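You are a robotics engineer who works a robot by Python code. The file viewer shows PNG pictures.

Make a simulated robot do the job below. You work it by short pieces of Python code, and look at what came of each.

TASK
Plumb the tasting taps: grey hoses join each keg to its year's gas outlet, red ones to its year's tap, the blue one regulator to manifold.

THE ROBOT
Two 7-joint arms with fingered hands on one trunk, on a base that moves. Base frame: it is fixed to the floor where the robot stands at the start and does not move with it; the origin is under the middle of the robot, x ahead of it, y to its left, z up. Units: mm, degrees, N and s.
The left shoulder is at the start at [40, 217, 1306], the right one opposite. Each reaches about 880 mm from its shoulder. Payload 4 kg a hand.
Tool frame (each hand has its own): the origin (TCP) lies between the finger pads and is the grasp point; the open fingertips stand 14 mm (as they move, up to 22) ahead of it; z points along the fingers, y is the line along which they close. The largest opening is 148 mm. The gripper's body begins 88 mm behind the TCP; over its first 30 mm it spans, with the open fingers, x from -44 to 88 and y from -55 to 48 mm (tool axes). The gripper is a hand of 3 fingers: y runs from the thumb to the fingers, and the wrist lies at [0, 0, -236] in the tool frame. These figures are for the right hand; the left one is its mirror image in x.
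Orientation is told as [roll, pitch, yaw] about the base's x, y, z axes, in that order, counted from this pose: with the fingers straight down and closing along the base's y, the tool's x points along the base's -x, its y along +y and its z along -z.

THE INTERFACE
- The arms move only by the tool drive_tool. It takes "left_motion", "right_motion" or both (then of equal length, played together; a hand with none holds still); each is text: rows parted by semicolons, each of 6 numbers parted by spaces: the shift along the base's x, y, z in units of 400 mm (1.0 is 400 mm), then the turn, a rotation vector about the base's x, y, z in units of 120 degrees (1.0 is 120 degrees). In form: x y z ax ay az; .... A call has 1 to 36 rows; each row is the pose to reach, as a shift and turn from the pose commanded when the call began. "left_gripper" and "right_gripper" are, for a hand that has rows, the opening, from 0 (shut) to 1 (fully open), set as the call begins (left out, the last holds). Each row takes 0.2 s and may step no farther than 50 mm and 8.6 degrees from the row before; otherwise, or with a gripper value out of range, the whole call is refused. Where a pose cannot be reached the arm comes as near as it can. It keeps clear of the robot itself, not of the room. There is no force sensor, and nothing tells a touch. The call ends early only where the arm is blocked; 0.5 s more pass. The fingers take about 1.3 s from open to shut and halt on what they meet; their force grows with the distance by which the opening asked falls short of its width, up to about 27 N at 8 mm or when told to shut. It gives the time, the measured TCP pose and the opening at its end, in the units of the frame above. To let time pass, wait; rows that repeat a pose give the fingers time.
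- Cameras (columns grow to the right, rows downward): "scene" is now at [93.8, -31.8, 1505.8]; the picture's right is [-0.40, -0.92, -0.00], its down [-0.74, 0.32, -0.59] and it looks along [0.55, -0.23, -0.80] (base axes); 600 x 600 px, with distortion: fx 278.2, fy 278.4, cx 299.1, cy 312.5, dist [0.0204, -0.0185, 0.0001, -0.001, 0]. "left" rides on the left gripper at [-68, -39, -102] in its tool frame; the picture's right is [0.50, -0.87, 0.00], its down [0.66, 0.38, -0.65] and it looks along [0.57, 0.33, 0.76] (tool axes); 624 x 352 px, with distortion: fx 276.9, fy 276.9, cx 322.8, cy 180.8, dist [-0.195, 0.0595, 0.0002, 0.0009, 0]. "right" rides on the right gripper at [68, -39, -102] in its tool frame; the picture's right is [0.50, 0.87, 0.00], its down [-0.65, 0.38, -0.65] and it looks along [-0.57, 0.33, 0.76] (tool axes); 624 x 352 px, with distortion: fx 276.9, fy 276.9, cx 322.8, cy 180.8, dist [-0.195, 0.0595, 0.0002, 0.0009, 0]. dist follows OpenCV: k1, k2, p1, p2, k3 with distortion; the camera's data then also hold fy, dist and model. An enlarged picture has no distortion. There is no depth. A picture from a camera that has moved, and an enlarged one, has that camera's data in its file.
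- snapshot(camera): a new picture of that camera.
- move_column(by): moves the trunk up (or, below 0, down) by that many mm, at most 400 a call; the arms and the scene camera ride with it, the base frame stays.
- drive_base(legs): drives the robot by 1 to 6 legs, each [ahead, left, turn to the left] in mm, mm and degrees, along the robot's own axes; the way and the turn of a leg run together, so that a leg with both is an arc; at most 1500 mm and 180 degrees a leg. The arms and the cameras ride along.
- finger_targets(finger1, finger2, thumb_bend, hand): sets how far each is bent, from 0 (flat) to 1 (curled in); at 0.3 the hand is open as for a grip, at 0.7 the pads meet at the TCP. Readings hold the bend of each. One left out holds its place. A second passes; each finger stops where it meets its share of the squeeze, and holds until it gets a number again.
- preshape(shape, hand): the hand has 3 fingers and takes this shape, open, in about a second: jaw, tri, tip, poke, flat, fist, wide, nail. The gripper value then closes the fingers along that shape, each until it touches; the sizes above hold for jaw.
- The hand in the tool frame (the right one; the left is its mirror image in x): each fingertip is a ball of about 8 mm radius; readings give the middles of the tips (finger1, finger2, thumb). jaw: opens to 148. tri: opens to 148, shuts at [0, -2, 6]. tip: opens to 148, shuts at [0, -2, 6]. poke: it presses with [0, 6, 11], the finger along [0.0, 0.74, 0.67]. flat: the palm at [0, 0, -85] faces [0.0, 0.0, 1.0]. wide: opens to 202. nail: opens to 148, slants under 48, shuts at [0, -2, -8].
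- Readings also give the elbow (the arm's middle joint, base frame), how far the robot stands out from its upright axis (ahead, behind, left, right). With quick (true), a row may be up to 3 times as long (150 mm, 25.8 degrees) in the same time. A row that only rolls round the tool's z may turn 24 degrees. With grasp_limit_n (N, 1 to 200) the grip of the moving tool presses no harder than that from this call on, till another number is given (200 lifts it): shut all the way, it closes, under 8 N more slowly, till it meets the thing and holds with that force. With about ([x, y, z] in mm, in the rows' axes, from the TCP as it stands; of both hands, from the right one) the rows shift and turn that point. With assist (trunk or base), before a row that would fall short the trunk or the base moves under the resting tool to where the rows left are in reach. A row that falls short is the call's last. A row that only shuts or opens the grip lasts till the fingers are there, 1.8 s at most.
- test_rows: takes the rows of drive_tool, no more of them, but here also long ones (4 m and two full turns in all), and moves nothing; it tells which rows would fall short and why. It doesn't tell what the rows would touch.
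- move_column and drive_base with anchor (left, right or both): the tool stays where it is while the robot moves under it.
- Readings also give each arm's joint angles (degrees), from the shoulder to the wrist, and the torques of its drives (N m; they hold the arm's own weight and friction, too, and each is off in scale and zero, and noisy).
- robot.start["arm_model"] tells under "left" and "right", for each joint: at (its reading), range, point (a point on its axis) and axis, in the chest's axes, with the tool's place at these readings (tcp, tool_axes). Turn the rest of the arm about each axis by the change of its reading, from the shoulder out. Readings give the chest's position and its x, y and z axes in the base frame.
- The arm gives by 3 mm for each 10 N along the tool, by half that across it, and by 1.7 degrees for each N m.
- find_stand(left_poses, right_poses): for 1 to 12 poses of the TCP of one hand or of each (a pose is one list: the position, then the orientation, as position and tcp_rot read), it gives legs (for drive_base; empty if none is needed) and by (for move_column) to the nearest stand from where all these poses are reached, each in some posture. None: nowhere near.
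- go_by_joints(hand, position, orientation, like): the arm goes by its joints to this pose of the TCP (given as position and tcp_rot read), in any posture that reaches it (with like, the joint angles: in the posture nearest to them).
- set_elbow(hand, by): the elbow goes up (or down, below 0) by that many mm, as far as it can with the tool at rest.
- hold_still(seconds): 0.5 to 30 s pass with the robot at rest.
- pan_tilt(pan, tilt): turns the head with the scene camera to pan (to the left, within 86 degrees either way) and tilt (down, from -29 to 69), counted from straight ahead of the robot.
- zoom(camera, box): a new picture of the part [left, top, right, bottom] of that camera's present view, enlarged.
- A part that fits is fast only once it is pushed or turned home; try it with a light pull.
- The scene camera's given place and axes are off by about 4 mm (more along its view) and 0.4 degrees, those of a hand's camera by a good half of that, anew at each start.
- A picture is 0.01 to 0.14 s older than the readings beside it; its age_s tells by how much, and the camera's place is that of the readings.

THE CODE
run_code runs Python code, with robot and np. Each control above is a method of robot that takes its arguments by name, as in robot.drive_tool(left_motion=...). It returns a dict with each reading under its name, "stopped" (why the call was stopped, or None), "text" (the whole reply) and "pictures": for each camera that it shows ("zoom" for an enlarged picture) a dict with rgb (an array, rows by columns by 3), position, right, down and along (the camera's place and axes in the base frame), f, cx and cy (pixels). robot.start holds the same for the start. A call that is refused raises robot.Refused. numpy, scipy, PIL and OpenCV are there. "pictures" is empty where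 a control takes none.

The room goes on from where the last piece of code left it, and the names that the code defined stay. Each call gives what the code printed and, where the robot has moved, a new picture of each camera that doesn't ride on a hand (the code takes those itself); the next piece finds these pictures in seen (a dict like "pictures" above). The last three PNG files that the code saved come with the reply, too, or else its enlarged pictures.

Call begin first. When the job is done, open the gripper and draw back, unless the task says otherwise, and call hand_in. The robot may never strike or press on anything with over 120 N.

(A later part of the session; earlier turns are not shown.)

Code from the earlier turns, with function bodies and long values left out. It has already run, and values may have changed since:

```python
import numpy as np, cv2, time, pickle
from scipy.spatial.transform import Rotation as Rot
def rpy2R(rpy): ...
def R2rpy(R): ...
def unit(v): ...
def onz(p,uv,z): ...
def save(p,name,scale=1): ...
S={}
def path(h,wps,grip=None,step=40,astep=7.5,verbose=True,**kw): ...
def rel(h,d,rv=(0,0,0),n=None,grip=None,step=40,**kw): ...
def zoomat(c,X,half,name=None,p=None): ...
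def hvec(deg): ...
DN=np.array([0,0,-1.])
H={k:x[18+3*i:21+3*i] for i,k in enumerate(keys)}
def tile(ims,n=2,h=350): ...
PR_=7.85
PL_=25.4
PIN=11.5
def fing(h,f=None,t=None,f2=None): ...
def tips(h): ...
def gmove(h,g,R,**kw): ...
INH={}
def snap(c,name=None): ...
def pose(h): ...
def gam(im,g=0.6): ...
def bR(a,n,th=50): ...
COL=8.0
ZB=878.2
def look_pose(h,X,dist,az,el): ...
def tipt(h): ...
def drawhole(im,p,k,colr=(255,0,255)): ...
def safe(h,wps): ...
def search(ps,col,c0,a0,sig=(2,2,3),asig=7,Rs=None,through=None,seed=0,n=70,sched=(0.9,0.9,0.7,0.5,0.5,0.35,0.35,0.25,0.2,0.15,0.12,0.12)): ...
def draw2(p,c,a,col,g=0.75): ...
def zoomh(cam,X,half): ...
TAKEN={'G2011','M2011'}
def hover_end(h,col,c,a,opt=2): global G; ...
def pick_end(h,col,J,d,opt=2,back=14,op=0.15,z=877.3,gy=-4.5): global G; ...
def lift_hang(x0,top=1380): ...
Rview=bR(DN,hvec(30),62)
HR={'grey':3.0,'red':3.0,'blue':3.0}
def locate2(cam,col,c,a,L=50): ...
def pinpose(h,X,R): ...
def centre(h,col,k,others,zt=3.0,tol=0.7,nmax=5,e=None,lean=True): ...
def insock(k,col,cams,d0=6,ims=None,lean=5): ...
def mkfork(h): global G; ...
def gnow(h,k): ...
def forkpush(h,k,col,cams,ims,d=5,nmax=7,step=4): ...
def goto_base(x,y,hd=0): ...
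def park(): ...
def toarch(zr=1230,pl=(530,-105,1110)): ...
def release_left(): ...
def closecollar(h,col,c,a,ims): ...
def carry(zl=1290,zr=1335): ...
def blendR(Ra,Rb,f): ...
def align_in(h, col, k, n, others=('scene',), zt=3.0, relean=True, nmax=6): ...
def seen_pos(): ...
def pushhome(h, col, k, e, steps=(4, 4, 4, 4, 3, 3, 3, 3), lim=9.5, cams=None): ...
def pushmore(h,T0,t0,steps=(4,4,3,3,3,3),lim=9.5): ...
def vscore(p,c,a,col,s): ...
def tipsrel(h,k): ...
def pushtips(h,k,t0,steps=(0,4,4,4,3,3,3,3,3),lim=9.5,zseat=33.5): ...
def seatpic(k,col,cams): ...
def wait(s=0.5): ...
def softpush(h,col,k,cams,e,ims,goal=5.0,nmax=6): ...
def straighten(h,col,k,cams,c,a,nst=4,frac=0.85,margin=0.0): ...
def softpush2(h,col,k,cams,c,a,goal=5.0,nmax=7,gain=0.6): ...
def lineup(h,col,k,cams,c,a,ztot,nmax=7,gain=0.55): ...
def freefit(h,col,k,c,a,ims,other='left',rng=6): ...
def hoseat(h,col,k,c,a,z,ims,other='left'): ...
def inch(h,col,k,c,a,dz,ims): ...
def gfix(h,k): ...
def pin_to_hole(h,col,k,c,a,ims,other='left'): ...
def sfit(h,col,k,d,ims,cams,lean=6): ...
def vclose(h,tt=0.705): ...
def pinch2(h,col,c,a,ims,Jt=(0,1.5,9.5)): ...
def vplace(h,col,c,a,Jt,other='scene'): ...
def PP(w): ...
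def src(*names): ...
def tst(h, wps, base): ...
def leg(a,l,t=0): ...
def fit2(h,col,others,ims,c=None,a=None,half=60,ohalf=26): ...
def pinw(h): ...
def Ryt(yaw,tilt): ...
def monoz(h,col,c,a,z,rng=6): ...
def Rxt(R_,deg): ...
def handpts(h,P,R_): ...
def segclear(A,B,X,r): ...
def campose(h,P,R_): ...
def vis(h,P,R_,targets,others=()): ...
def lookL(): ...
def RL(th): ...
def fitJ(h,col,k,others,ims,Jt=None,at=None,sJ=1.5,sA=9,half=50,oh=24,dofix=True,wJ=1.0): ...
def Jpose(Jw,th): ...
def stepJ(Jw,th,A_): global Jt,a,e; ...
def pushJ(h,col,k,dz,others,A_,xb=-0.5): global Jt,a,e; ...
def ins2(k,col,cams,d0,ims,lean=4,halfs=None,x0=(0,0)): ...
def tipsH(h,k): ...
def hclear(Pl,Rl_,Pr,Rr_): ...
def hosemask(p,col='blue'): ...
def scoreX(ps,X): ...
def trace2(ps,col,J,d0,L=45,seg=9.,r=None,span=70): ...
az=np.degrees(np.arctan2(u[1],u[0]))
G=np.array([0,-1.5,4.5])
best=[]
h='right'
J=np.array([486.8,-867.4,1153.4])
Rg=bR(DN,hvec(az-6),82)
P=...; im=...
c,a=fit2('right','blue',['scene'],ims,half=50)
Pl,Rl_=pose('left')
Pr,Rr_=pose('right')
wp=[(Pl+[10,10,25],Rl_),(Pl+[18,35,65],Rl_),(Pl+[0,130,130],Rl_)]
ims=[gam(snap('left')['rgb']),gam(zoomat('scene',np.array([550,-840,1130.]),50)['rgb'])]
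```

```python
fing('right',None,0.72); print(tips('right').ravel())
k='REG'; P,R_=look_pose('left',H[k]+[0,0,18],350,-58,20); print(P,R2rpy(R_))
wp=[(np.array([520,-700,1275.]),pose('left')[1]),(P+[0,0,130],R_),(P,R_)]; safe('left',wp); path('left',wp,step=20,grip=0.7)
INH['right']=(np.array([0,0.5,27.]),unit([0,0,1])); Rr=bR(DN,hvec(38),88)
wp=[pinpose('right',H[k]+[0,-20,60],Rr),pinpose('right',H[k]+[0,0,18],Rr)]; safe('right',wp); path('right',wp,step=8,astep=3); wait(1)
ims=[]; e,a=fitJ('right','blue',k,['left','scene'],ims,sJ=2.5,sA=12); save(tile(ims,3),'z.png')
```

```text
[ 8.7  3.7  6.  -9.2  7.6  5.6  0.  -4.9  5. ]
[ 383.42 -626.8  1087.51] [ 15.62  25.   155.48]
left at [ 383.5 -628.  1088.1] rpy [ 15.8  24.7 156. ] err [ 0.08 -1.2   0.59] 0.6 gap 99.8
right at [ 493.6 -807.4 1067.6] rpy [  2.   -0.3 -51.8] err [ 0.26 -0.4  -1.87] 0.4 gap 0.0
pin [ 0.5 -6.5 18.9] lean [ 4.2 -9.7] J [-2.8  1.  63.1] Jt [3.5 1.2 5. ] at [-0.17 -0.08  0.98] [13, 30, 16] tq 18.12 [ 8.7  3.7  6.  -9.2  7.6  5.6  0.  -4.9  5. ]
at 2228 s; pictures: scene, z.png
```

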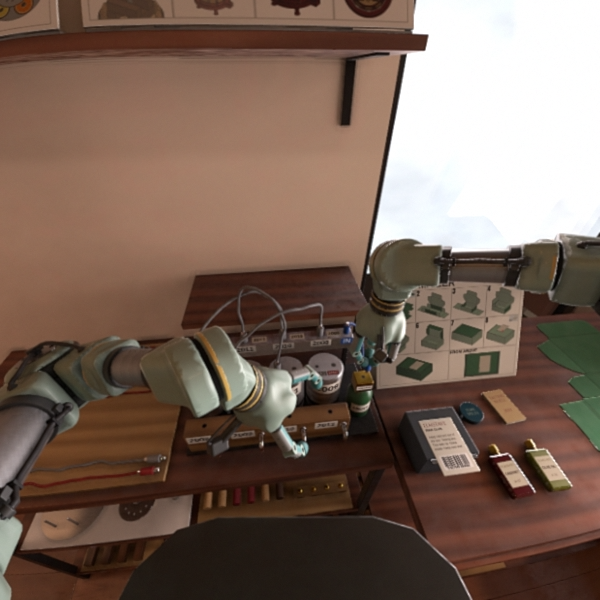

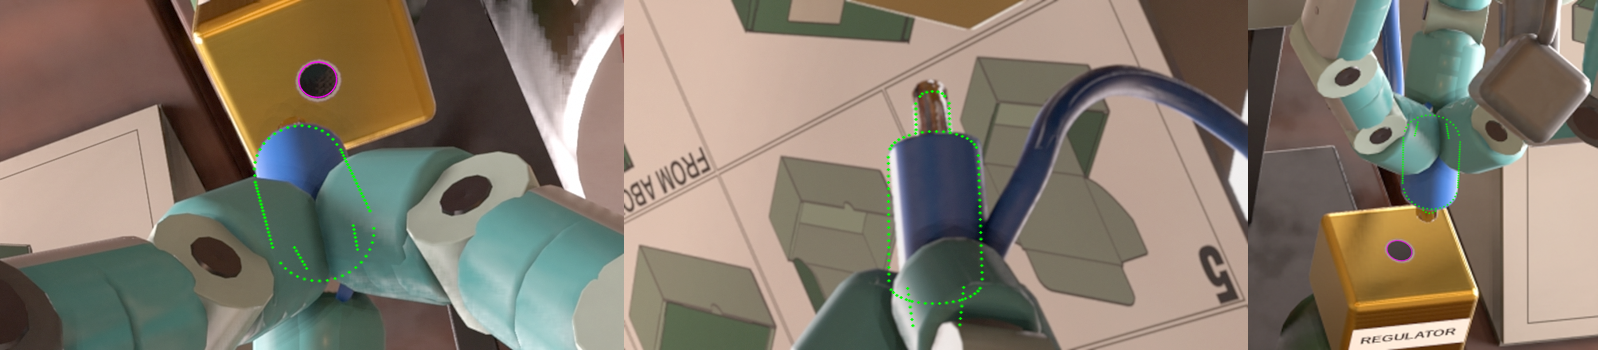

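```python
def alignJ(h,col,k,others,zt=3.0,nmax=6,relean=True,leanmax=3.5):
    e,a=fitJ(h,col,k,others,ims,sJ=2.5,sA=6,wJ=0.3)
    for i in range(nmax):
        d=np.array([0,0,zt])-e; lean=np.degrees(np.hypot(a[0],a[1]))
        if np.hypot(d[0],d[1])<0.7 and abs(d[2])<1.5 and (lean<leanmax or not relean or i>2): break
        if relean and lean>leanmax and i<3:
            P,R_=pose(h); Rn=Rot.from_rotvec(np.cross(a,DN)*0.85).as_matrix()@R_; X=P+R_@tipt(h)+d+[0,0,2.5]
            wp=[pinpose(h,X,Rn)]; safe(h,wp); path(h,wp,step=6,astep=2,verbose=False)
        else: rel(h,d*0.9,n=3)
        wait(0.8); e,a=fitJ(h,col,k,others,ims,sJ=2,sA=4,wJ=0.3)
    return e,a
e,a=alignJ('right','blue',k,['left','scene']); save(tile(ims,3),'z.png')
```

```text
pin [ 0.5 -6.5 18.9] lean [ 3.9 -9. ] J [-2.6  0.5 63.1] Jt [3.  1.1 4.9] at [-0.16 -0.08  0.98] [13, 33, 17] tq 18.12 [ 8.7  3.7  6.  -9.2  7.6  5.6  0.  -4.9  5. ]
pin [-1.4  0.3  3.1] lean [-5.9  0.9] J [ 3.2 -0.4 47.8] Jt [0.4 3.2 5.8] at [-0.06 -0.14  0.99] [16, 42, 25] tq 18.85 [ 8.7  3.7  6.  -9.2  7.6  5.6  0.  -4.9  5. ]
pin [-1.6  1.1  7.5] lean [-3.6  2. ] J [ 1.2 -0.5 52.3] Jt [-1.2  3.8  6. ] at [-0.   -0.16  0.99] [18, 46, 24] tq 18.04 [ 8.7  3.7  6.  -9.2  7.6  5.6  0.  -4.9  5. ]
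pin [-0.8  0.9  6.8] lean [-0.5  1.3] J [-0.4 -0.1 51.7] Jt [-1.1  3.1  5. ] at [ 0.   -0.15  0.99] [18, 45, 22] tq 17.62 [ 8.7  3.7  6.  -9.2  7.6  5.6  0.  -4.9  5. ]
pin [ 0.9 -0.5  1.7] lean [-1.1  1.6] J [ 1.8 -1.7 46.6] Jt [-1.6  3.4  5.2] at [ 0.01 -0.16  0.99] [18, 44, 19] tq 17.7 [ 8.7  3.7  6.  -9.2  7.6  5.6  0.  -4.9  5. ]
pin [-0.3  0.8  2.9] lean [-1.  2.] J [ 0.5 -0.8 47.8] Jt [-2.1  3.2  5.7] at [ 0.02 -0.15  0.99] [18, 46, 21] tq 17.62 [ 8.7  3.7  6.  -9.2  7.6  5.6  0.  -4.9  5. ]
pin [ 0.2 -0.1  3. ] lean [-0.1  2.7] J [ 0.3 -2.2 47.8] Jt [-2.2  2.7  6. ] at [ 0.02 -0.13  0.99] [17, 46, 20] tq 17.85 [ 8.7  3.7  6.  -9.2  5.7  5.8  0.  -4.9  5. ]
at 2239 s; pictures: scene, z.png
```

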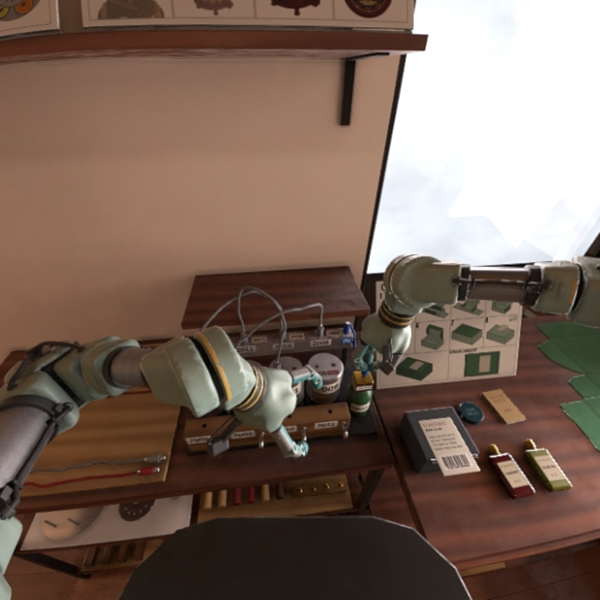

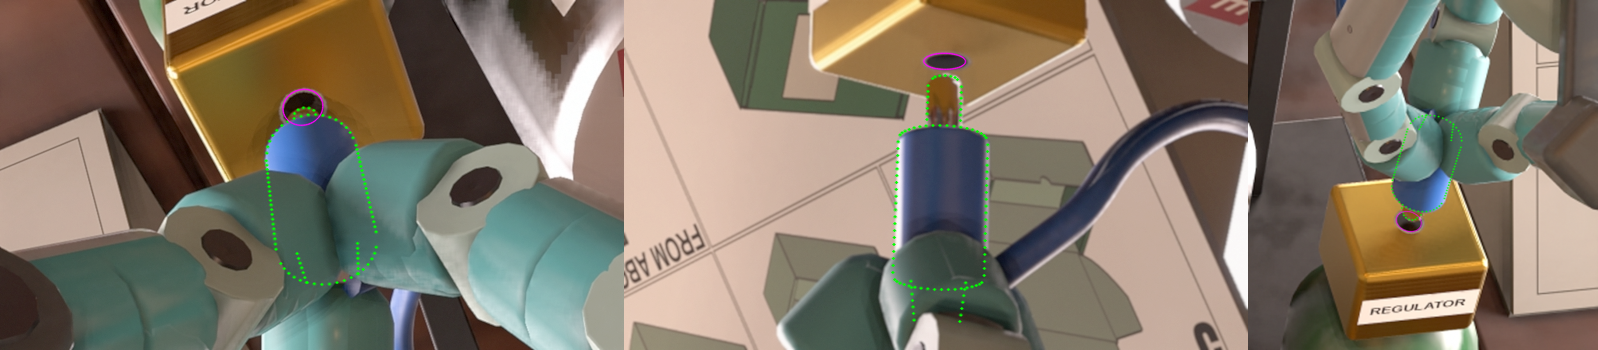

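```python
h='right'; t0=S[h+'_joint torques'][0]; T0=tipsH(h,k).mean(0); print(T0)
rel(h,[-e[0],-e[1],-5.5],n=4); wait(0.5); d=2; A_=[]
def pushloop(h,col,k,cams,steps,t0,xy=(0,0),d=2,lim=10.5):
    A_=[]
    for dz in steps:
        m=tipsH(h,k).mean(0)
        rel(h,[np.clip(xy[0]-m[0],-2,2)*0.7,np.clip(xy[1]-m[1],-2,2)*0.7,-dz],n=3); wait(0.5)
        T=tipsH(h,k); dt=t0-S[h+'_joint torques'][0]; print(' tips',T.mean(0).round(1),'dtq %.1f'%dt,tips(h).ravel(),end=' ')
        A_=[]; d,c,a=ins2(k,col,cams,min(11,d+dz*0.4),A_,lean=3)
        if dt>lim or (d>11 and dt>8): break
    return d,A_
d,A_=pushloop(h,'blue',k,['left','scene'],(0.1,3,3),t0,xy=T0[:2]*0.5); save(tile(A_,2),'z.png')
```

```text
[-2.   -1.4  48.03]
 tips [-2.1  1.4 42.5] dtq 0.9 [11.8  3.   6.4 -8.2  8.4  5.7  0.  -3.1  3.9] REG depth 2.2 lean 0.2 -6.0 J [ 0.1  4.6 42.4] sc [37, 13]
 tips [-2.7 -0.2 41.2] dtq 0.4 [15.1 -2.8  3.7 -7.9  9.9  5.   0.3 -4.2  3.5] REG depth 5.1 lean -0.3 -7.4 J [ 0.7  5.3 39.5] sc [20, 10]
 tips [-0.1 -3.4 38.6] dtq 1.6 [  3.1  11.9   4.4 -13.3  -5.9   5.2  -0.4  -5.7   4.4] REG depth 7.0 lean -6.1 1.4 J [ 4.4 -1.2 37.7] sc [30, 22]
at 2248 s; pictures: scene, z.png
```

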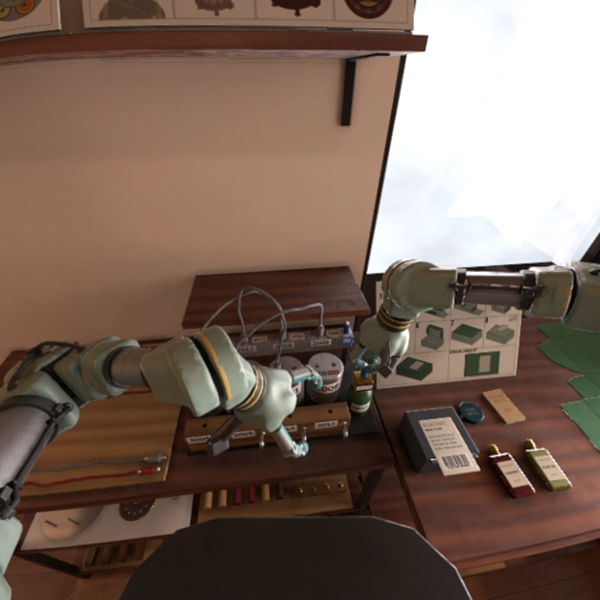

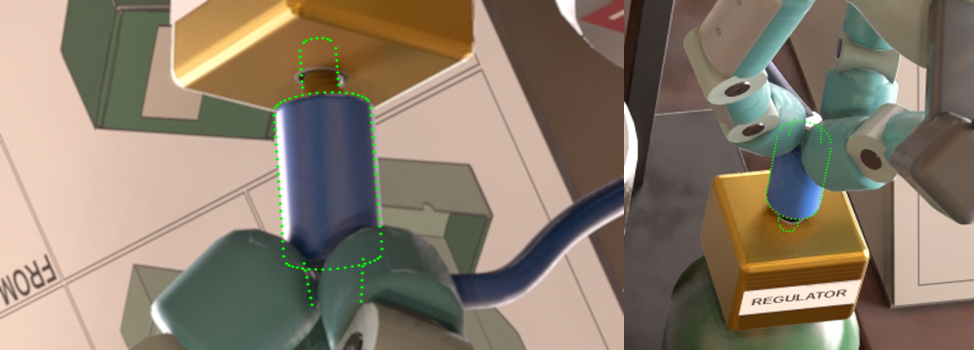

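```python
rel(h,[0,0,2.5],n=2); fing(h,0.66,0.66); print(tips(h).ravel()); m=tipsH(h,k).mean(0); print(m); rel(h,[-m[0],-m[1],0],n=2); fing(h,0.68,0.68); print(tips(h).ravel())
d,A_=pushloop(h,'blue',k,['left','scene'],(2,3,3,3,3,3,3,3),t0,d=7); save(tile(A_,2),'z.png')
```

```text
[ 12.7   8.9   6.1 -14.4   7.6   5.9   0.8 -14.8   5.7]
[ 0.33 -1.98 37.86]
[ 10.    2.6   6.2 -11.3   5.5   6.1  -0.1 -12.5   3.8]
 tips [ 0.2  1.3 37. ] dtq 1.1 [ 11.5   5.9   5.4 -10.1   7.8   7.6   0.2 -12.5   5.9] REG depth 5.9 lean -0.8 -3.2 J [ 0.8  2.4 39. ] sc [29, 20]
 tips [-0.4  0.5 36.7] dtq 3.7 [ 11.3   6.3   7.1  -9.4   4.8   5.9   0.2 -12.5   5.9] REG depth 6.5 lean -1.7 -5.2 J [ 1.2  3.2 38.2] sc [27, 20]
 tips [-0.6  0.7 35.9] dtq 6.3 [ 10.8   5.6   6.6  -9.4   4.8   5.9   0.2 -12.5   5.9] REG depth 6.1 lean 0.4 -5.4 J [ 0.   3.9 38.6] sc [27, 17]
 tips [-1.6  0.9 33.8] dtq 6.8 [ 13.5   4.3   6.9  -9.8   5.4   6.4   0.3 -14.5   6.1] REG depth 8.6 lean 1.1 -4.2 J [-0.7  2.9 36.2] sc [27, 15]
 tips [ 1.5  0.3 30.6] dtq 5.1 [  9.6   8.6   4.7 -14.5   7.4   6.    0.1 -12.1   5.8] REG depth 7.9 lean -10.0 -1.5 J [ 6.6  0.7 36.4] sc [29, 14]
 tips [ 3.6 -4.5 20.5] dtq 2.3 [  4.5  12.9   5.3  -8.8   5.4   4.9  -1.  -13.9   6.7] REG depth 8.7 lean -0.7 -2.4 J [ 0.6  1.7 36.2] sc [7, 26]
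 tips [-1.5 -0.8 20.1] dtq 2.3 [ 15.3   7.2   6.3 -11.5   6.1   6.1  -1.  -13.9   6.7] REG depth 7.0 lean 1.0 -3.1 J [-0.4  1.6 37.8] sc [11, 20]
 tips [-0.1  1.2 17.3] dtq 3.5 [ 14.5   8.    8.1  -9.6   7.4   6.4   0.6 -10.8   5.4] REG depth 6.8 lean -0.6 -3.9 J [ 0.5  2.6 38. ] sc [6, 19]
at 2267 s; pictures: scene, z.png
```

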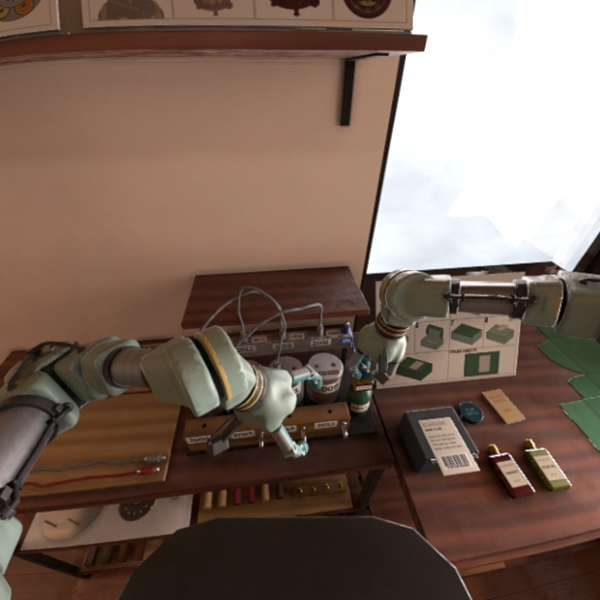

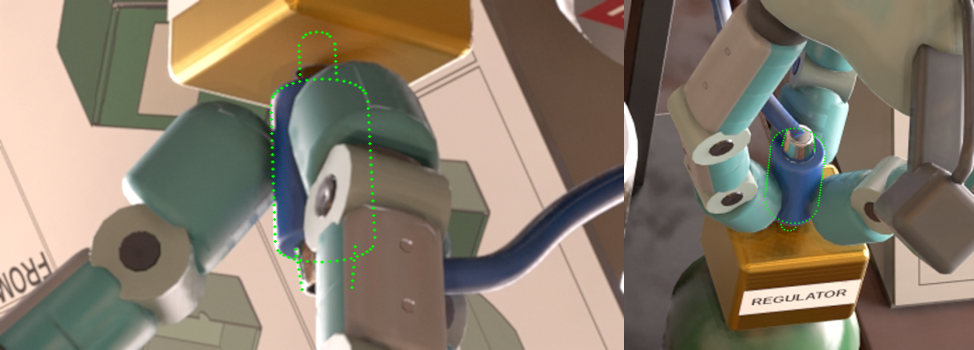

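```python
fing(h,0.63,0.63); m=tipsH(h,k).mean(0); print(m,tips(h).ravel()); rel(h,[-m[0],-m[1],23-m[2]],n=3); wait(0.5); m=tipsH(h,k).mean(0); print(m); rel(h,[-m[0]*0.8,-m[1]*0.8,0],n=2); wait(0.5)
t0=S[h+'_joint torques'][0]; print(t0)
fing(h,0.70,0.70); print(tips(h).ravel(),tipsH(h,k).mean(0))
z0=tipsH(h,k).mean(0)[2]; A_=[]
for dz in (3,3,3,3,3,2,2):
    m=tipsH(h,k).mean(0); rel(h,[np.clip(-m[0],-2,2)*0.6,np.clip(-m[1],-2,2)*0.6,-dz],n=3); wait(0.5)
    m=tipsH(h,k).mean(0); dt=t0-S[h+'_joint torques'][0]; print(' tips',m.round(1),'dtq %.1f'%dt,tips(h).ravel())
    if dt>9.5 or m[2]<13: break
A_=[]; d,c,a=ins2(k,'blue',['left','scene'],10,A_,lean=3); save(tile(A_,2),'z.png')
```

```text
[-0.44 -1.23 15.62] [ 17.2  10.5   5.5 -19.5  11.    5.7  -0.8 -21.2   5.8]
[ 1.52  0.3  22.13]
18.13
[ 11.7   9.3   8.6 -14.1   7.8   9.5  -0.1  -6.9   5.3] [ 0.16  0.29 20.96]
 tips [ 0.3  0.6 19.6] dtq 1.1 [ 11.7   9.3   8.6 -14.1   7.8   9.5   0.2  -5.9   4.3]
 tips [-2.2 -1.2 17.2] dtq 0.4 [ 13.5   6.3   9.  -13.9   6.5  10.2  -0.9  -3.6   2.5]
 tips [-5.2 -3.9 15.6] dtq 0.7 [ 11.3   2.4   8.5 -11.6   1.6   9.2   0.1  -1.8   0.3]
 tips [-6.7 -5.2 13.1] dtq 3.2 [ 10.8  -3.6   6.  -12.4  -4.7   7.6  -0.3 -12.3   8.1]
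 tips [-6.8 -5.2 13.1] dtq 5.2 [ 11.3  -4.3   6.  -12.4  -4.7   7.6  -0.3 -12.3   8.1]
 tips [-6.2 -4.9 11.5] dtq 4.3 [ 10.9  -2.8   6.5 -11.3  -4.1   7.7  -0.1 -10.2   8. ]
REG depth 7.5 lean -7.4 -1.9 J [ 5.   1.5 37.1] sc [16, 8]
at 2280 s; pictures: scene, z.png
```

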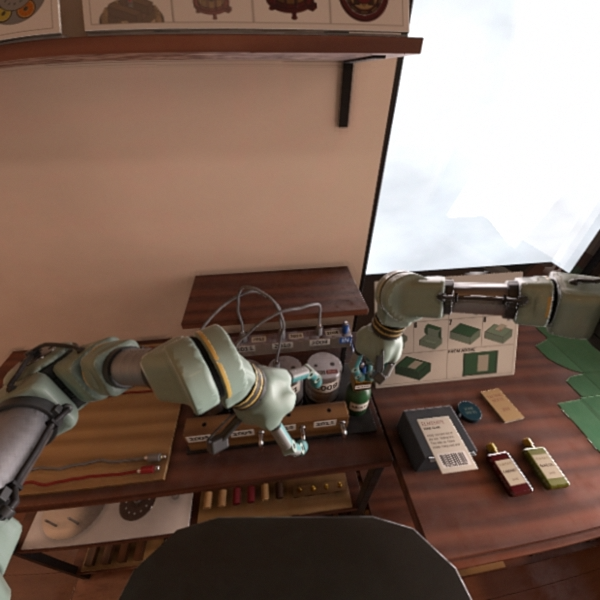

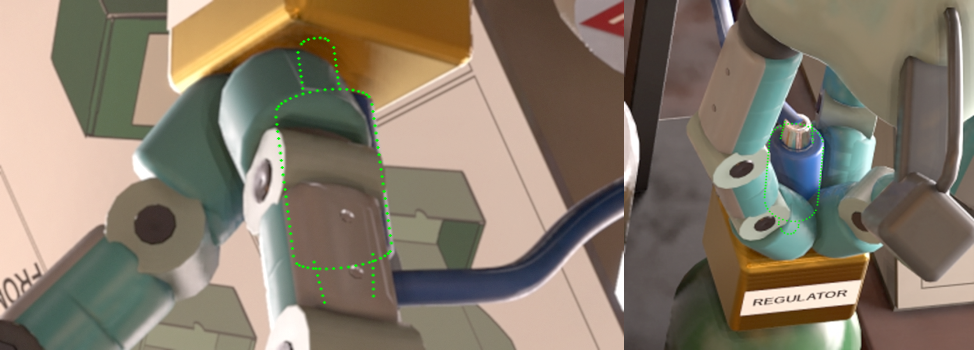

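```python
rel(h,[0,0,3],n=2); fing(h,0.62,0.62); m=tipsH(h,k).mean(0); print(m); rel(h,[-m[0],-m[1],4],n=3); 
P,R_=pose(h); Rc=bR(DN,hvec(25),90); G=np.array([0,0,6.])
rel(h,[0,0,38],n=6); gmove(h,H[k]+[0,0,58],Rc,step=6,astep=3); fing(h,0.70,0.70); fing(h,0.715,0.715); print(tips(h).ravel(),tipsH(h,k).mean(0))
A_=[]; d,c,a=ins2(k,'blue',['left','scene'],7,A_,lean=4); save(tile(A_,2),'z.png')
```

```text
[-0.49  0.95 10.61]
right at [ 493.1 -804.  1064.4] rpy [  0.1  -0.4 -64.9] err [-2.04  1.59  0.09] 0.4 gap 21.5
[ 5.9  4.   6.7 -7.   3.9  6.   0.2 -8.1  5.7] [-0.52  1.21 57.88]
REG depth 6.2 lean 0.2 -1.6 J [-0.2  0.8 38.6] sc [41, 37]
at 2289 s; pictures: scene, z.png
```

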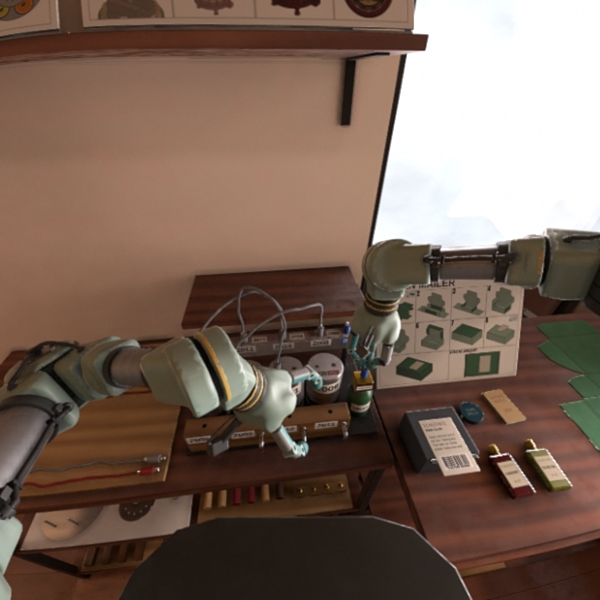

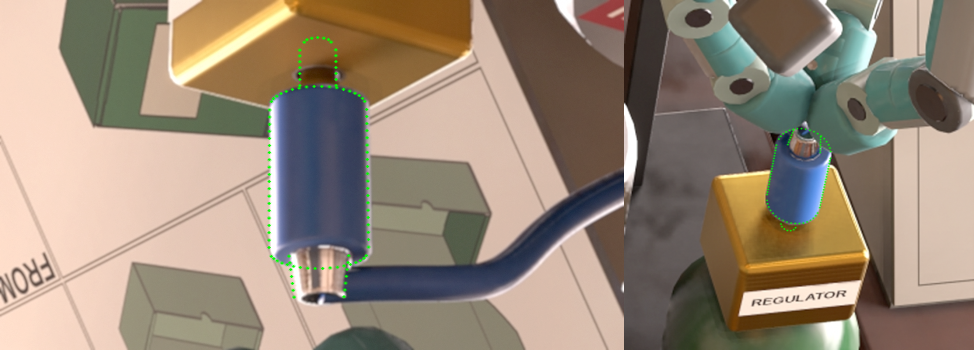

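```python
t0=S[h+'_joint torques'][0]; m=tipsH(h,k).mean(0); rel(h,[-m[0],-m[1]+0.5,49-m[2]],n=4); wait(0.5); print(t0,S[h+'_joint torques'][0])
def pushloop(h,col,k,cams,steps,t0,xy=(0,0),d=2,lim=10.5,zmin=27):
    A_=[]; last=0
    for dz in steps:
        m=tipsH(h,k).mean(0)
        rel(h,[np.clip(xy[0]-m[0],-2,2)*0.7,np.clip(xy[1]-m[1],-2,2)*0.7,-dz],n=3); wait(0.5)
        T=tipsH(h,k); dt=t0-S[h+'_joint torques'][0]; print(' tips',T.mean(0).round(1),'dtq %.1f'%dt,tips(h).ravel(),end=' ')
        A_=[]; d,c,a=ins2(k,col,cams,min(11,d+dz*0.4),A_,lean=3)
        if dt>lim or (d>11 and dt>8) or T.mean(0)[2]<zmin or np.hypot(*T.mean(0)[:2])>4.5: break
    return d,A_
d,A_=pushloop(h,'blue',k,['left','scene'],(3,3,3,3,3,3,3,3),t0,d=6.2,zmin=32); save(tile(A_,2),'z.png')
```

```text
18.64 18.58
 tips [ 0.7 -0.  47. ] dtq 0.3 [ 5.9  4.   6.7 -7.   3.9  6.   0.2 -8.1  5.7] REG depth 6.3 lean 0.2 -0.8 J [-0.2  0.6 38.6] sc [39, 27]
 tips [-0.   0.7 44.3] dtq 1.1 [ 5.9  4.   6.7 -7.   3.9  6.   0.6 -7.4  4.2] REG depth 6.0 lean 1.3 -1.8 J [-1.2  1.2 38.9] sc [35, 25]
 tips [-0.1  0.5 43.2] dtq 2.1 [ 5.9  4.   6.7 -7.   3.9  6.   0.6 -7.4  4.2] REG depth 5.5 lean 5.2 -6.7 J [-3.5  4.4 38.9] sc [33, 24]
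 tips [ 0.1  1.2 42.7] dtq 3.3 [ 7.   3.2  4.8 -6.9  3.7  4.8  0.6 -7.4  4.2] REG depth 6.1 lean 3.2 -5.8 J [-2.3  3.6 38.6] sc [32, 23]
 tips [-1.4 -1.  41.1] dtq 4.5 [ 6.1  2.4  3.5 -5.7  1.9  3.8  0.4 -8.8  4.7] REG depth 8.3 lean -5.7 2.0 J [ 3.7 -1.1 36.4] sc [25, 18]
 tips [ 0.3 -0.9 37.1] dtq 4.2 [ 5.1  1.7  5.1 -6.   1.8  6.3 -0.1 -7.8  5.4] REG depth 10.3 lean 3.6 -3.5 J [-2.   2.1 34.4] sc [33, 26]
 tips [ 0.  -0.2 37.1] dtq 6.0 [ 5.4  3.3  3.5 -7.5  3.3  4.   0.4 -8.1  3.7] REG depth 10.9 lean 5.6 -8.0 J [-3.4  4.5 33.5] sc [33, 25]
 tips [ 0.1 -0.1 35.9] dtq 8.2 [ 5.3  2.6  4.7 -6.6  4.1  5.2  0.1 -7.9  5. ] REG depth 11.4 lean 5.3 -6.3 J [-2.9  3.6 33.1] sc [32, 26]
at 2306 s; pictures: scene, z.png
```

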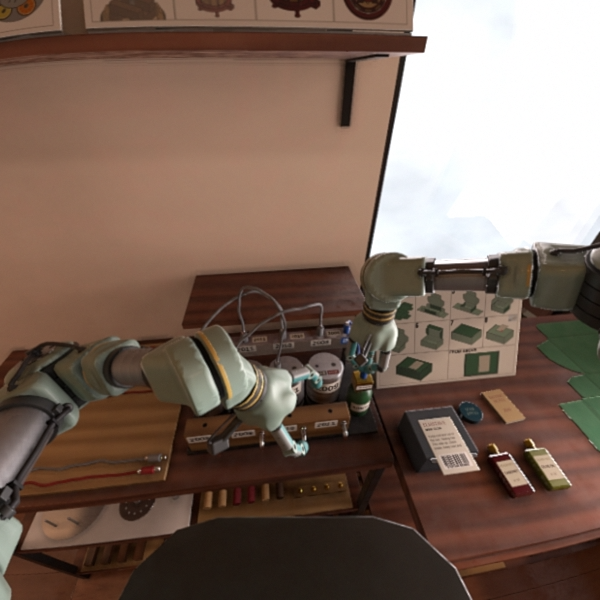

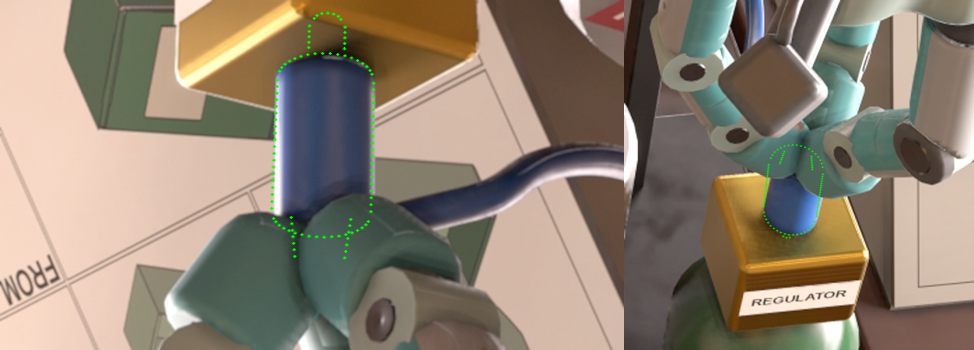

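```python
d,A_=pushloop(h,'blue',k,['left','scene'],(2,),t0,xy=(1.5,-1.5),d=11,zmin=30)
rel(h,[0,0,18],n=5); rel(h,[0,0,25],n=4); wait(1); TAKEN.add('REG')
A_=[]; d,c,a=ins2(k,'blue',['left','scene'],10.5,A_,lean=4); save(tile(A_,2),'z.png')
```

```text
tips [ 0.7  0.4 36.1] dtq 10.1 [ 5.6  4.2  4.6 -5.9  5.   5.1  0.  -5.4  4.9] REG depth 11.5 lean 0.7 -3.8 J [-0.3  2.1 33.3] sc [30, 24]
REG depth 11.8 lean -0.7 1.1 J [ 0.3 -0.6 33.1] sc [38, 46]
at 2311 s; pictures: scene, z.png
```

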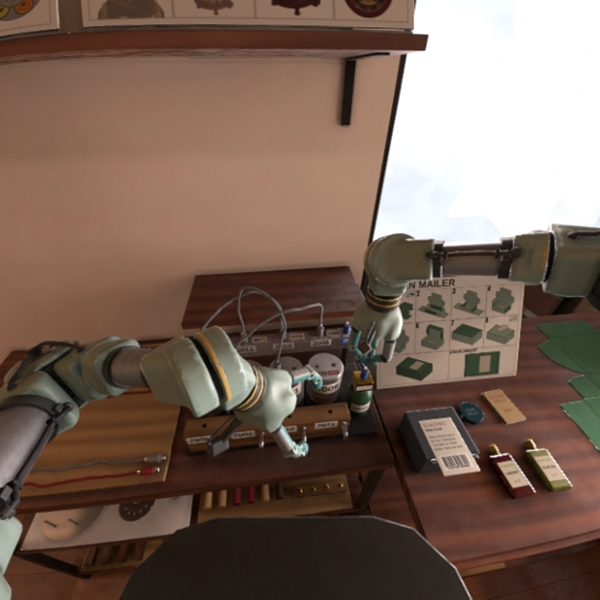

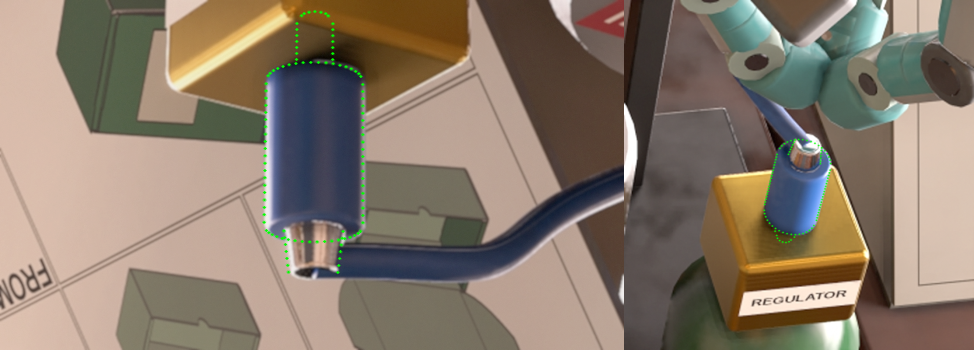

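```python
path('right',[(np.array([470,-870,1190.]),pose('right')[1])],step=20,grip=0.4)
ims=[]
for kk in ('REG','MIN','M2008'):
    Z=zoomh('left',H[kk]+[0,0,3],10); ims.append(drawhole(gam(Z['rgb'],0.6),Z,kk)[::-1,::-1].copy()); ims.append(gam(Z['rgb'],0.6)[::-1,::-1].copy())
save(tile(ims,2),'z.png')
```

```text
right at [ 470.5 -869.4 1188.8] rpy [  0.2  -0.4 -64.8] err [ 0.5  0.6 -1.2] 0.1 gap 58.6
at 2313 s; pictures: scene, z.png
```

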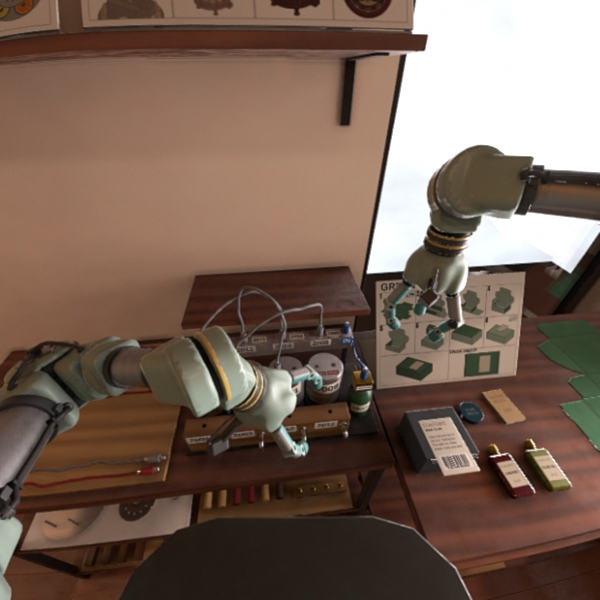

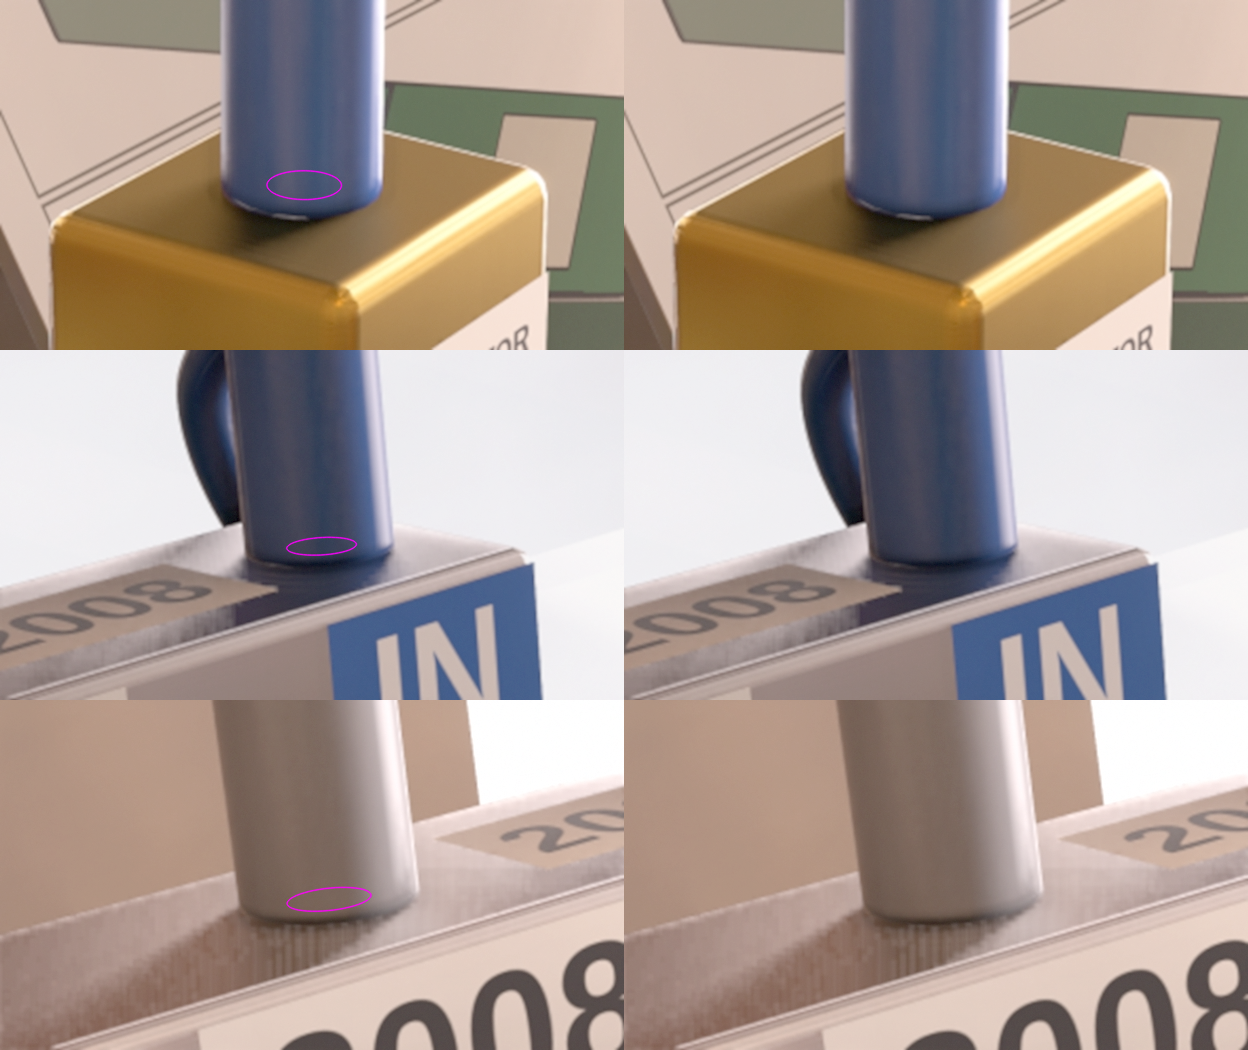

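```python
P,R_=pose('left'); path('left',[(P+[-10,40,120],R_),(np.array([450,-400,1290.]),rpy2R([0,0,-90]))],step=25,grip=0.4)
path('right',[(np.array([410,-880,1250.]),Rview)],step=25)
goto_base(-10,-470,0); wait(0.5)
Zs=zoomat('scene',np.array([560,-570,1100.]),120); save(gam(Zs['rgb'],0.7),'z.png'); print(pose('left')[0],pose('right')[0],S['trunk travel left (down, up)'])
```

```text
left at [ 450. -399. 1291.] rpy [ -0.3   0.2 -90.4] err [0. 1. 1.] 0.5 gap 59.4
right at [ 408.2 -878.6 1250.3] rpy [ 27.9   0.3 -59.9] err [-1.8  1.4  0.3] 0.3 gap 58.6
base [-19.2, -472.3, 0.2] None
[ 391.5 -230.1 1290.1] [ 416.3 -710.  1250.6] [-481.0, 25.0]
at 2323 s; pictures: scene, z.png
```

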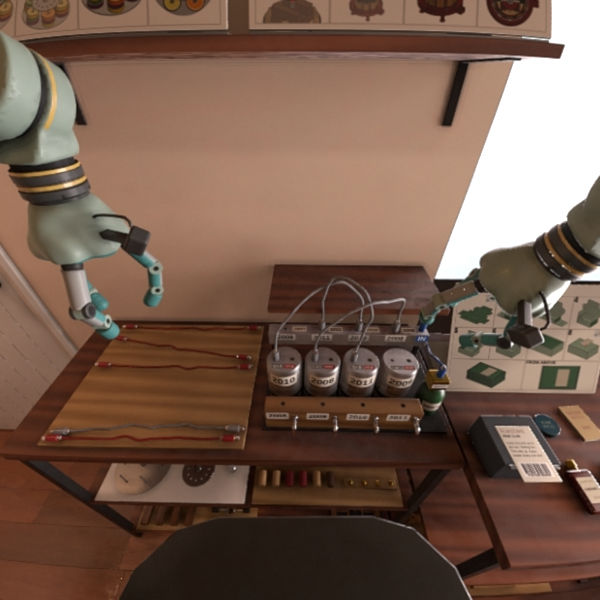

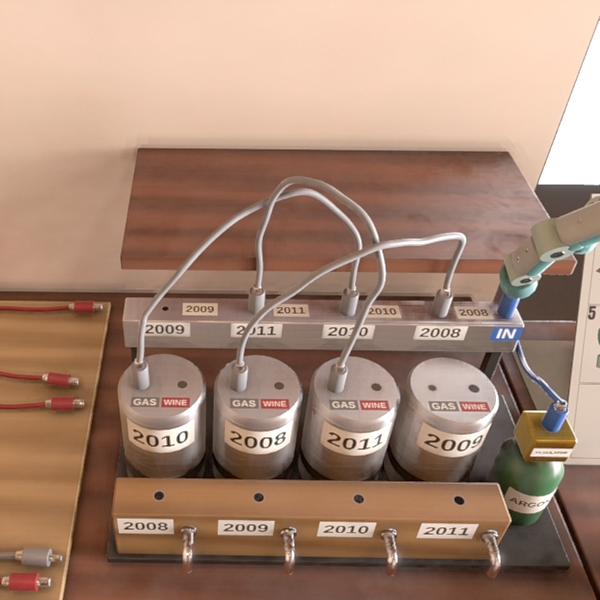

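```python
park(); goto_base(20,-94,0); wait(0.5)
Zb=zoomat('scene',np.array([560,-100,880.]),135); save(gam(Zb['rgb'],0.7),'z.png',1)
Z1=zoomat('scene',np.array([430,110,880.]),40); Z2=zoomat('scene',np.array([700,110,880.]),40); save(tile([gam(Z1['rgb'],0.7),gam(Z2['rgb'],0.7)],2,h=600),'z2.png')
```

```text
right at [ 388.4 -720.8 1191.6] rpy [ 27.9   0.3 -60. ] err [-2.2 -2.8  1.6] 0.3 gap 58.6
left at [ 451.  -259.1 1171.1] rpy [  0.2   0.4 -89.8] err [ 0.4 -1.1  1.1] 0.5 gap 59.4
base [19.3, -98.1, 0.3] None
at 2329 s; pictures: scene, z.png, z2.png
```

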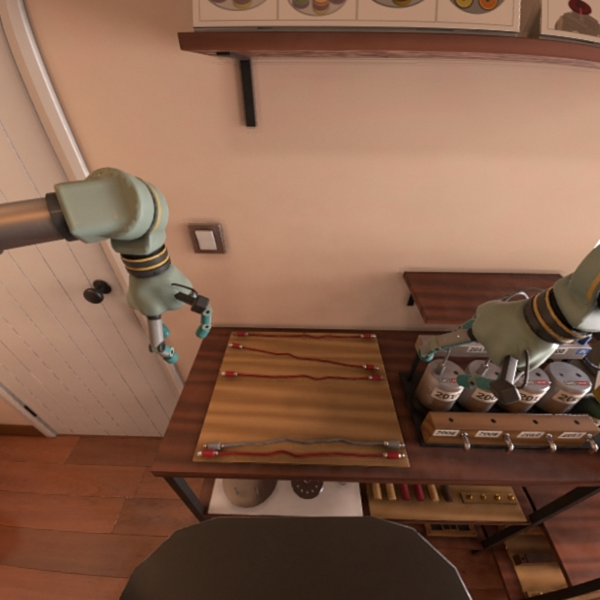

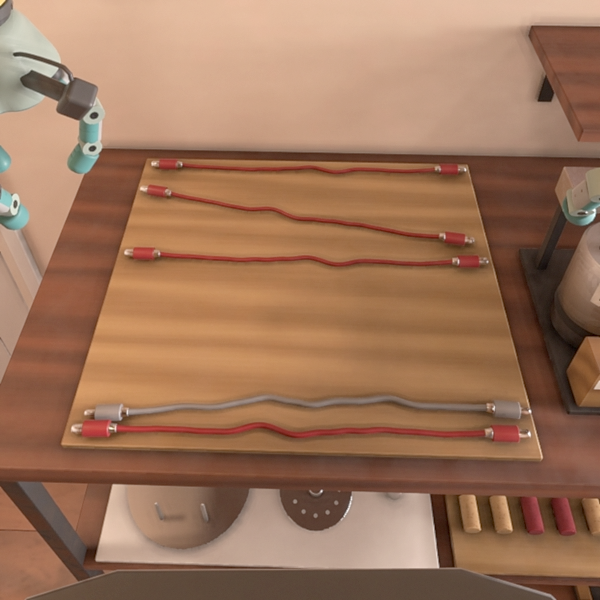

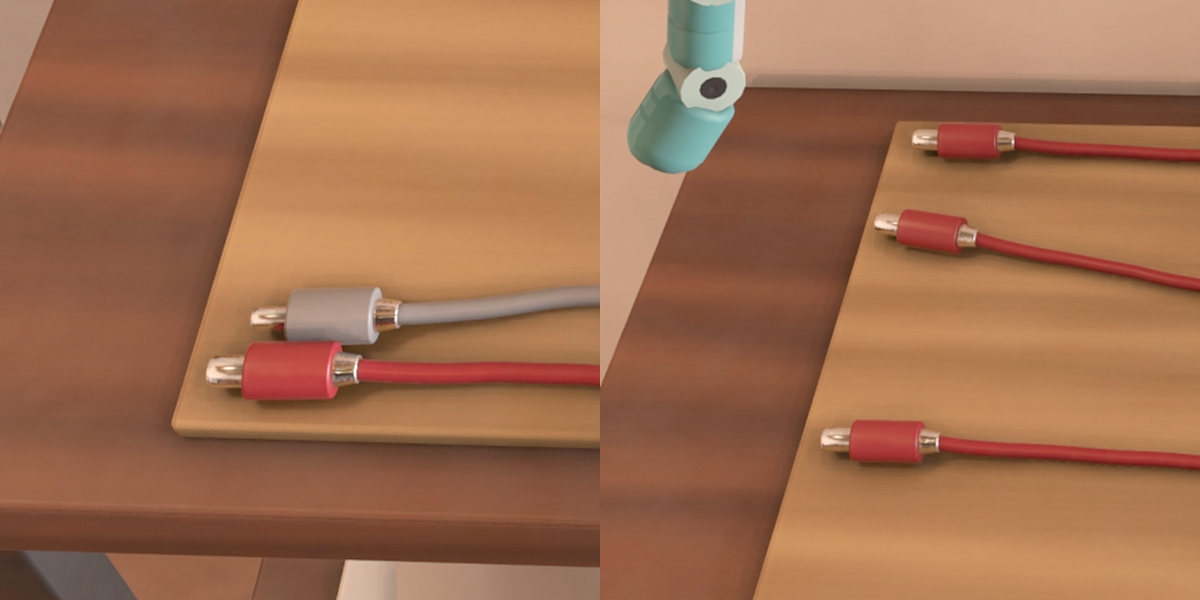

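```python
print(PR_,PL_,PIN,COL,HR)
c=onz(Z2,(886-600,441),ZB); print(c, onz(Z2,(932-600,231),ZB), onz(Z2,(968-600,141),ZB), onz(Z1,(292,370),ZB), onz(Z1,(333,316),ZB))
c1,a1,sc=search([Z2],'red',c,np.array([0,1.,0]),sig=(2,2,0.5),asig=5); print(c1,a1,sc)
c,a,J,d,im=hover_end('left','red',c1,a1)
save(tile([draw2(Z2,c1,a1,'red'),im],2,h=500),'z.png')
```

```text
7.85 25.4 11.5 8.0 {'grey': 3.0, 'red': 2.5, 'blue': 2.7}
[630.43 102.2  878.2 ] [739.85 103.86 878.2 ] [794.06  97.45 878.2 ] [409.74 107.66 878.2 ] [426.    99.06 878.2 ]
[630.84 102.12 878.25] [0.01 1.   0.04] [56.0]
left at [631.3  63.2 924.2] rpy [  0.1   2.2 -90.4] err [-3.64 -0.67 -0.52] 0.2 gap 61.5
plug [629.01 100.43 878.18] [0.   1.   0.03] 60.0 J [628.97  79.74 877.59] d [-0.04 -1.   -0.09] score 0.88
at 2332 s; pictures: scene, z.png
```

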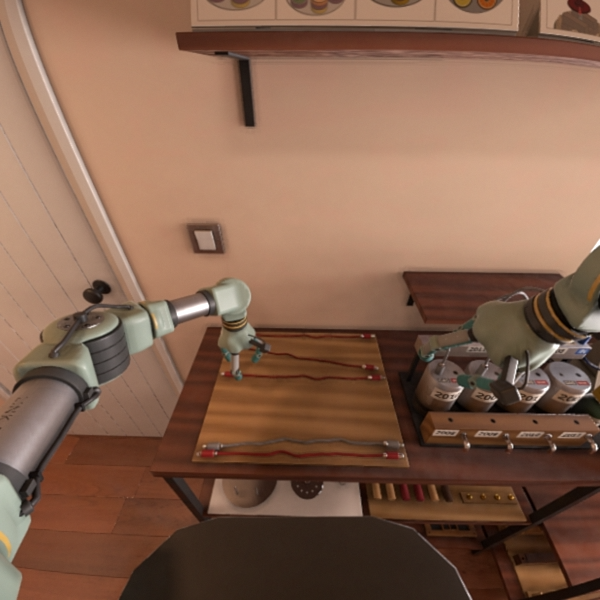

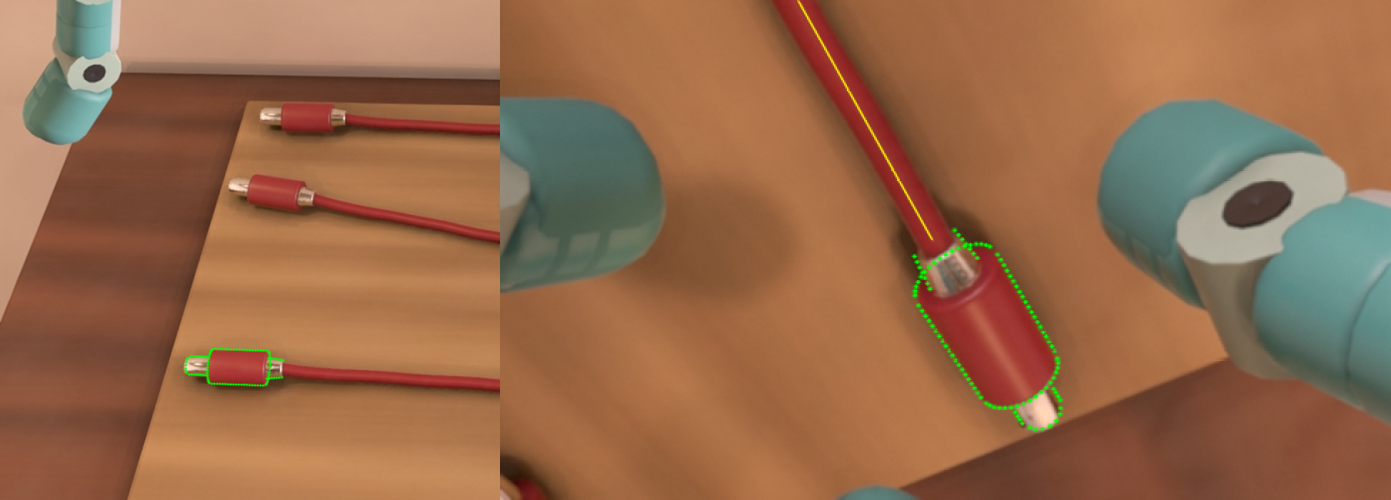

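```python
ims=pick_end('left','red',J,d,back=13); save(tile(ims,3),'z.png')
```

```text
[ 1.78 -0.93 13.59]
[ 0.98 -0.78  1.57] [879.35 878.96 878.09]
[ 1.36 -0.01  0.83] [878.63 878.21 877.33]
[-2.9  7.1  6.   6.5  2.3  4.9  0.4 -7.5  7.6] 0.0
[ 0.3  4.6  2.4  6.5  2.5  5.9  1.  -3.6  5.1] 0.0
at 2343 s; pictures: scene, z.png
```

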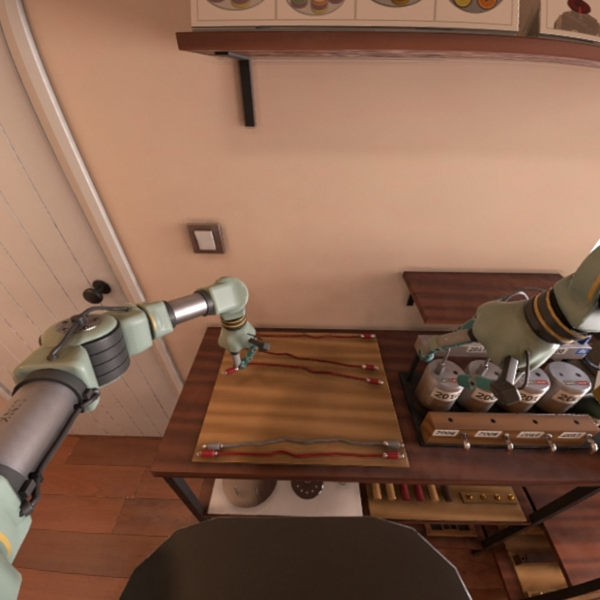

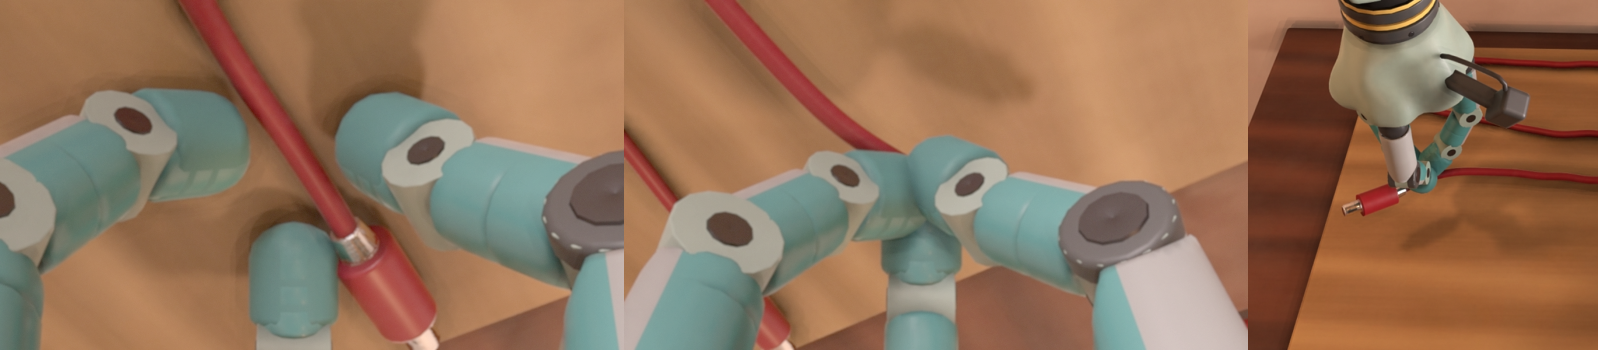

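```python
lift_hang(620); print(tips('left').ravel())
path('right',[(np.array([415,-320,1125.]),Rview)],grip=0.4,step=25); wait(10)
save(tile([gam(snap('left')['rgb']),gam(snap('right')['rgb'])],2,h=400),'z.png')
```

```text
left at [ 496.2  -89.4 1380.7] rpy [  49.7   -6.7 -107.9] err [-3.8  0.6  0.7] 0.5 gap 0.0
[ 0.1  3.6  2.4  7.7  1.9  5.6  1.  -3.6  5.1]
right at [ 418.1 -322.5 1135.5] rpy [ 27.9   0.4 -59.9] err [ 3.1 -2.5 10.5] 0.4 gap 58.6
at 2367 s; pictures: scene, z.png
```

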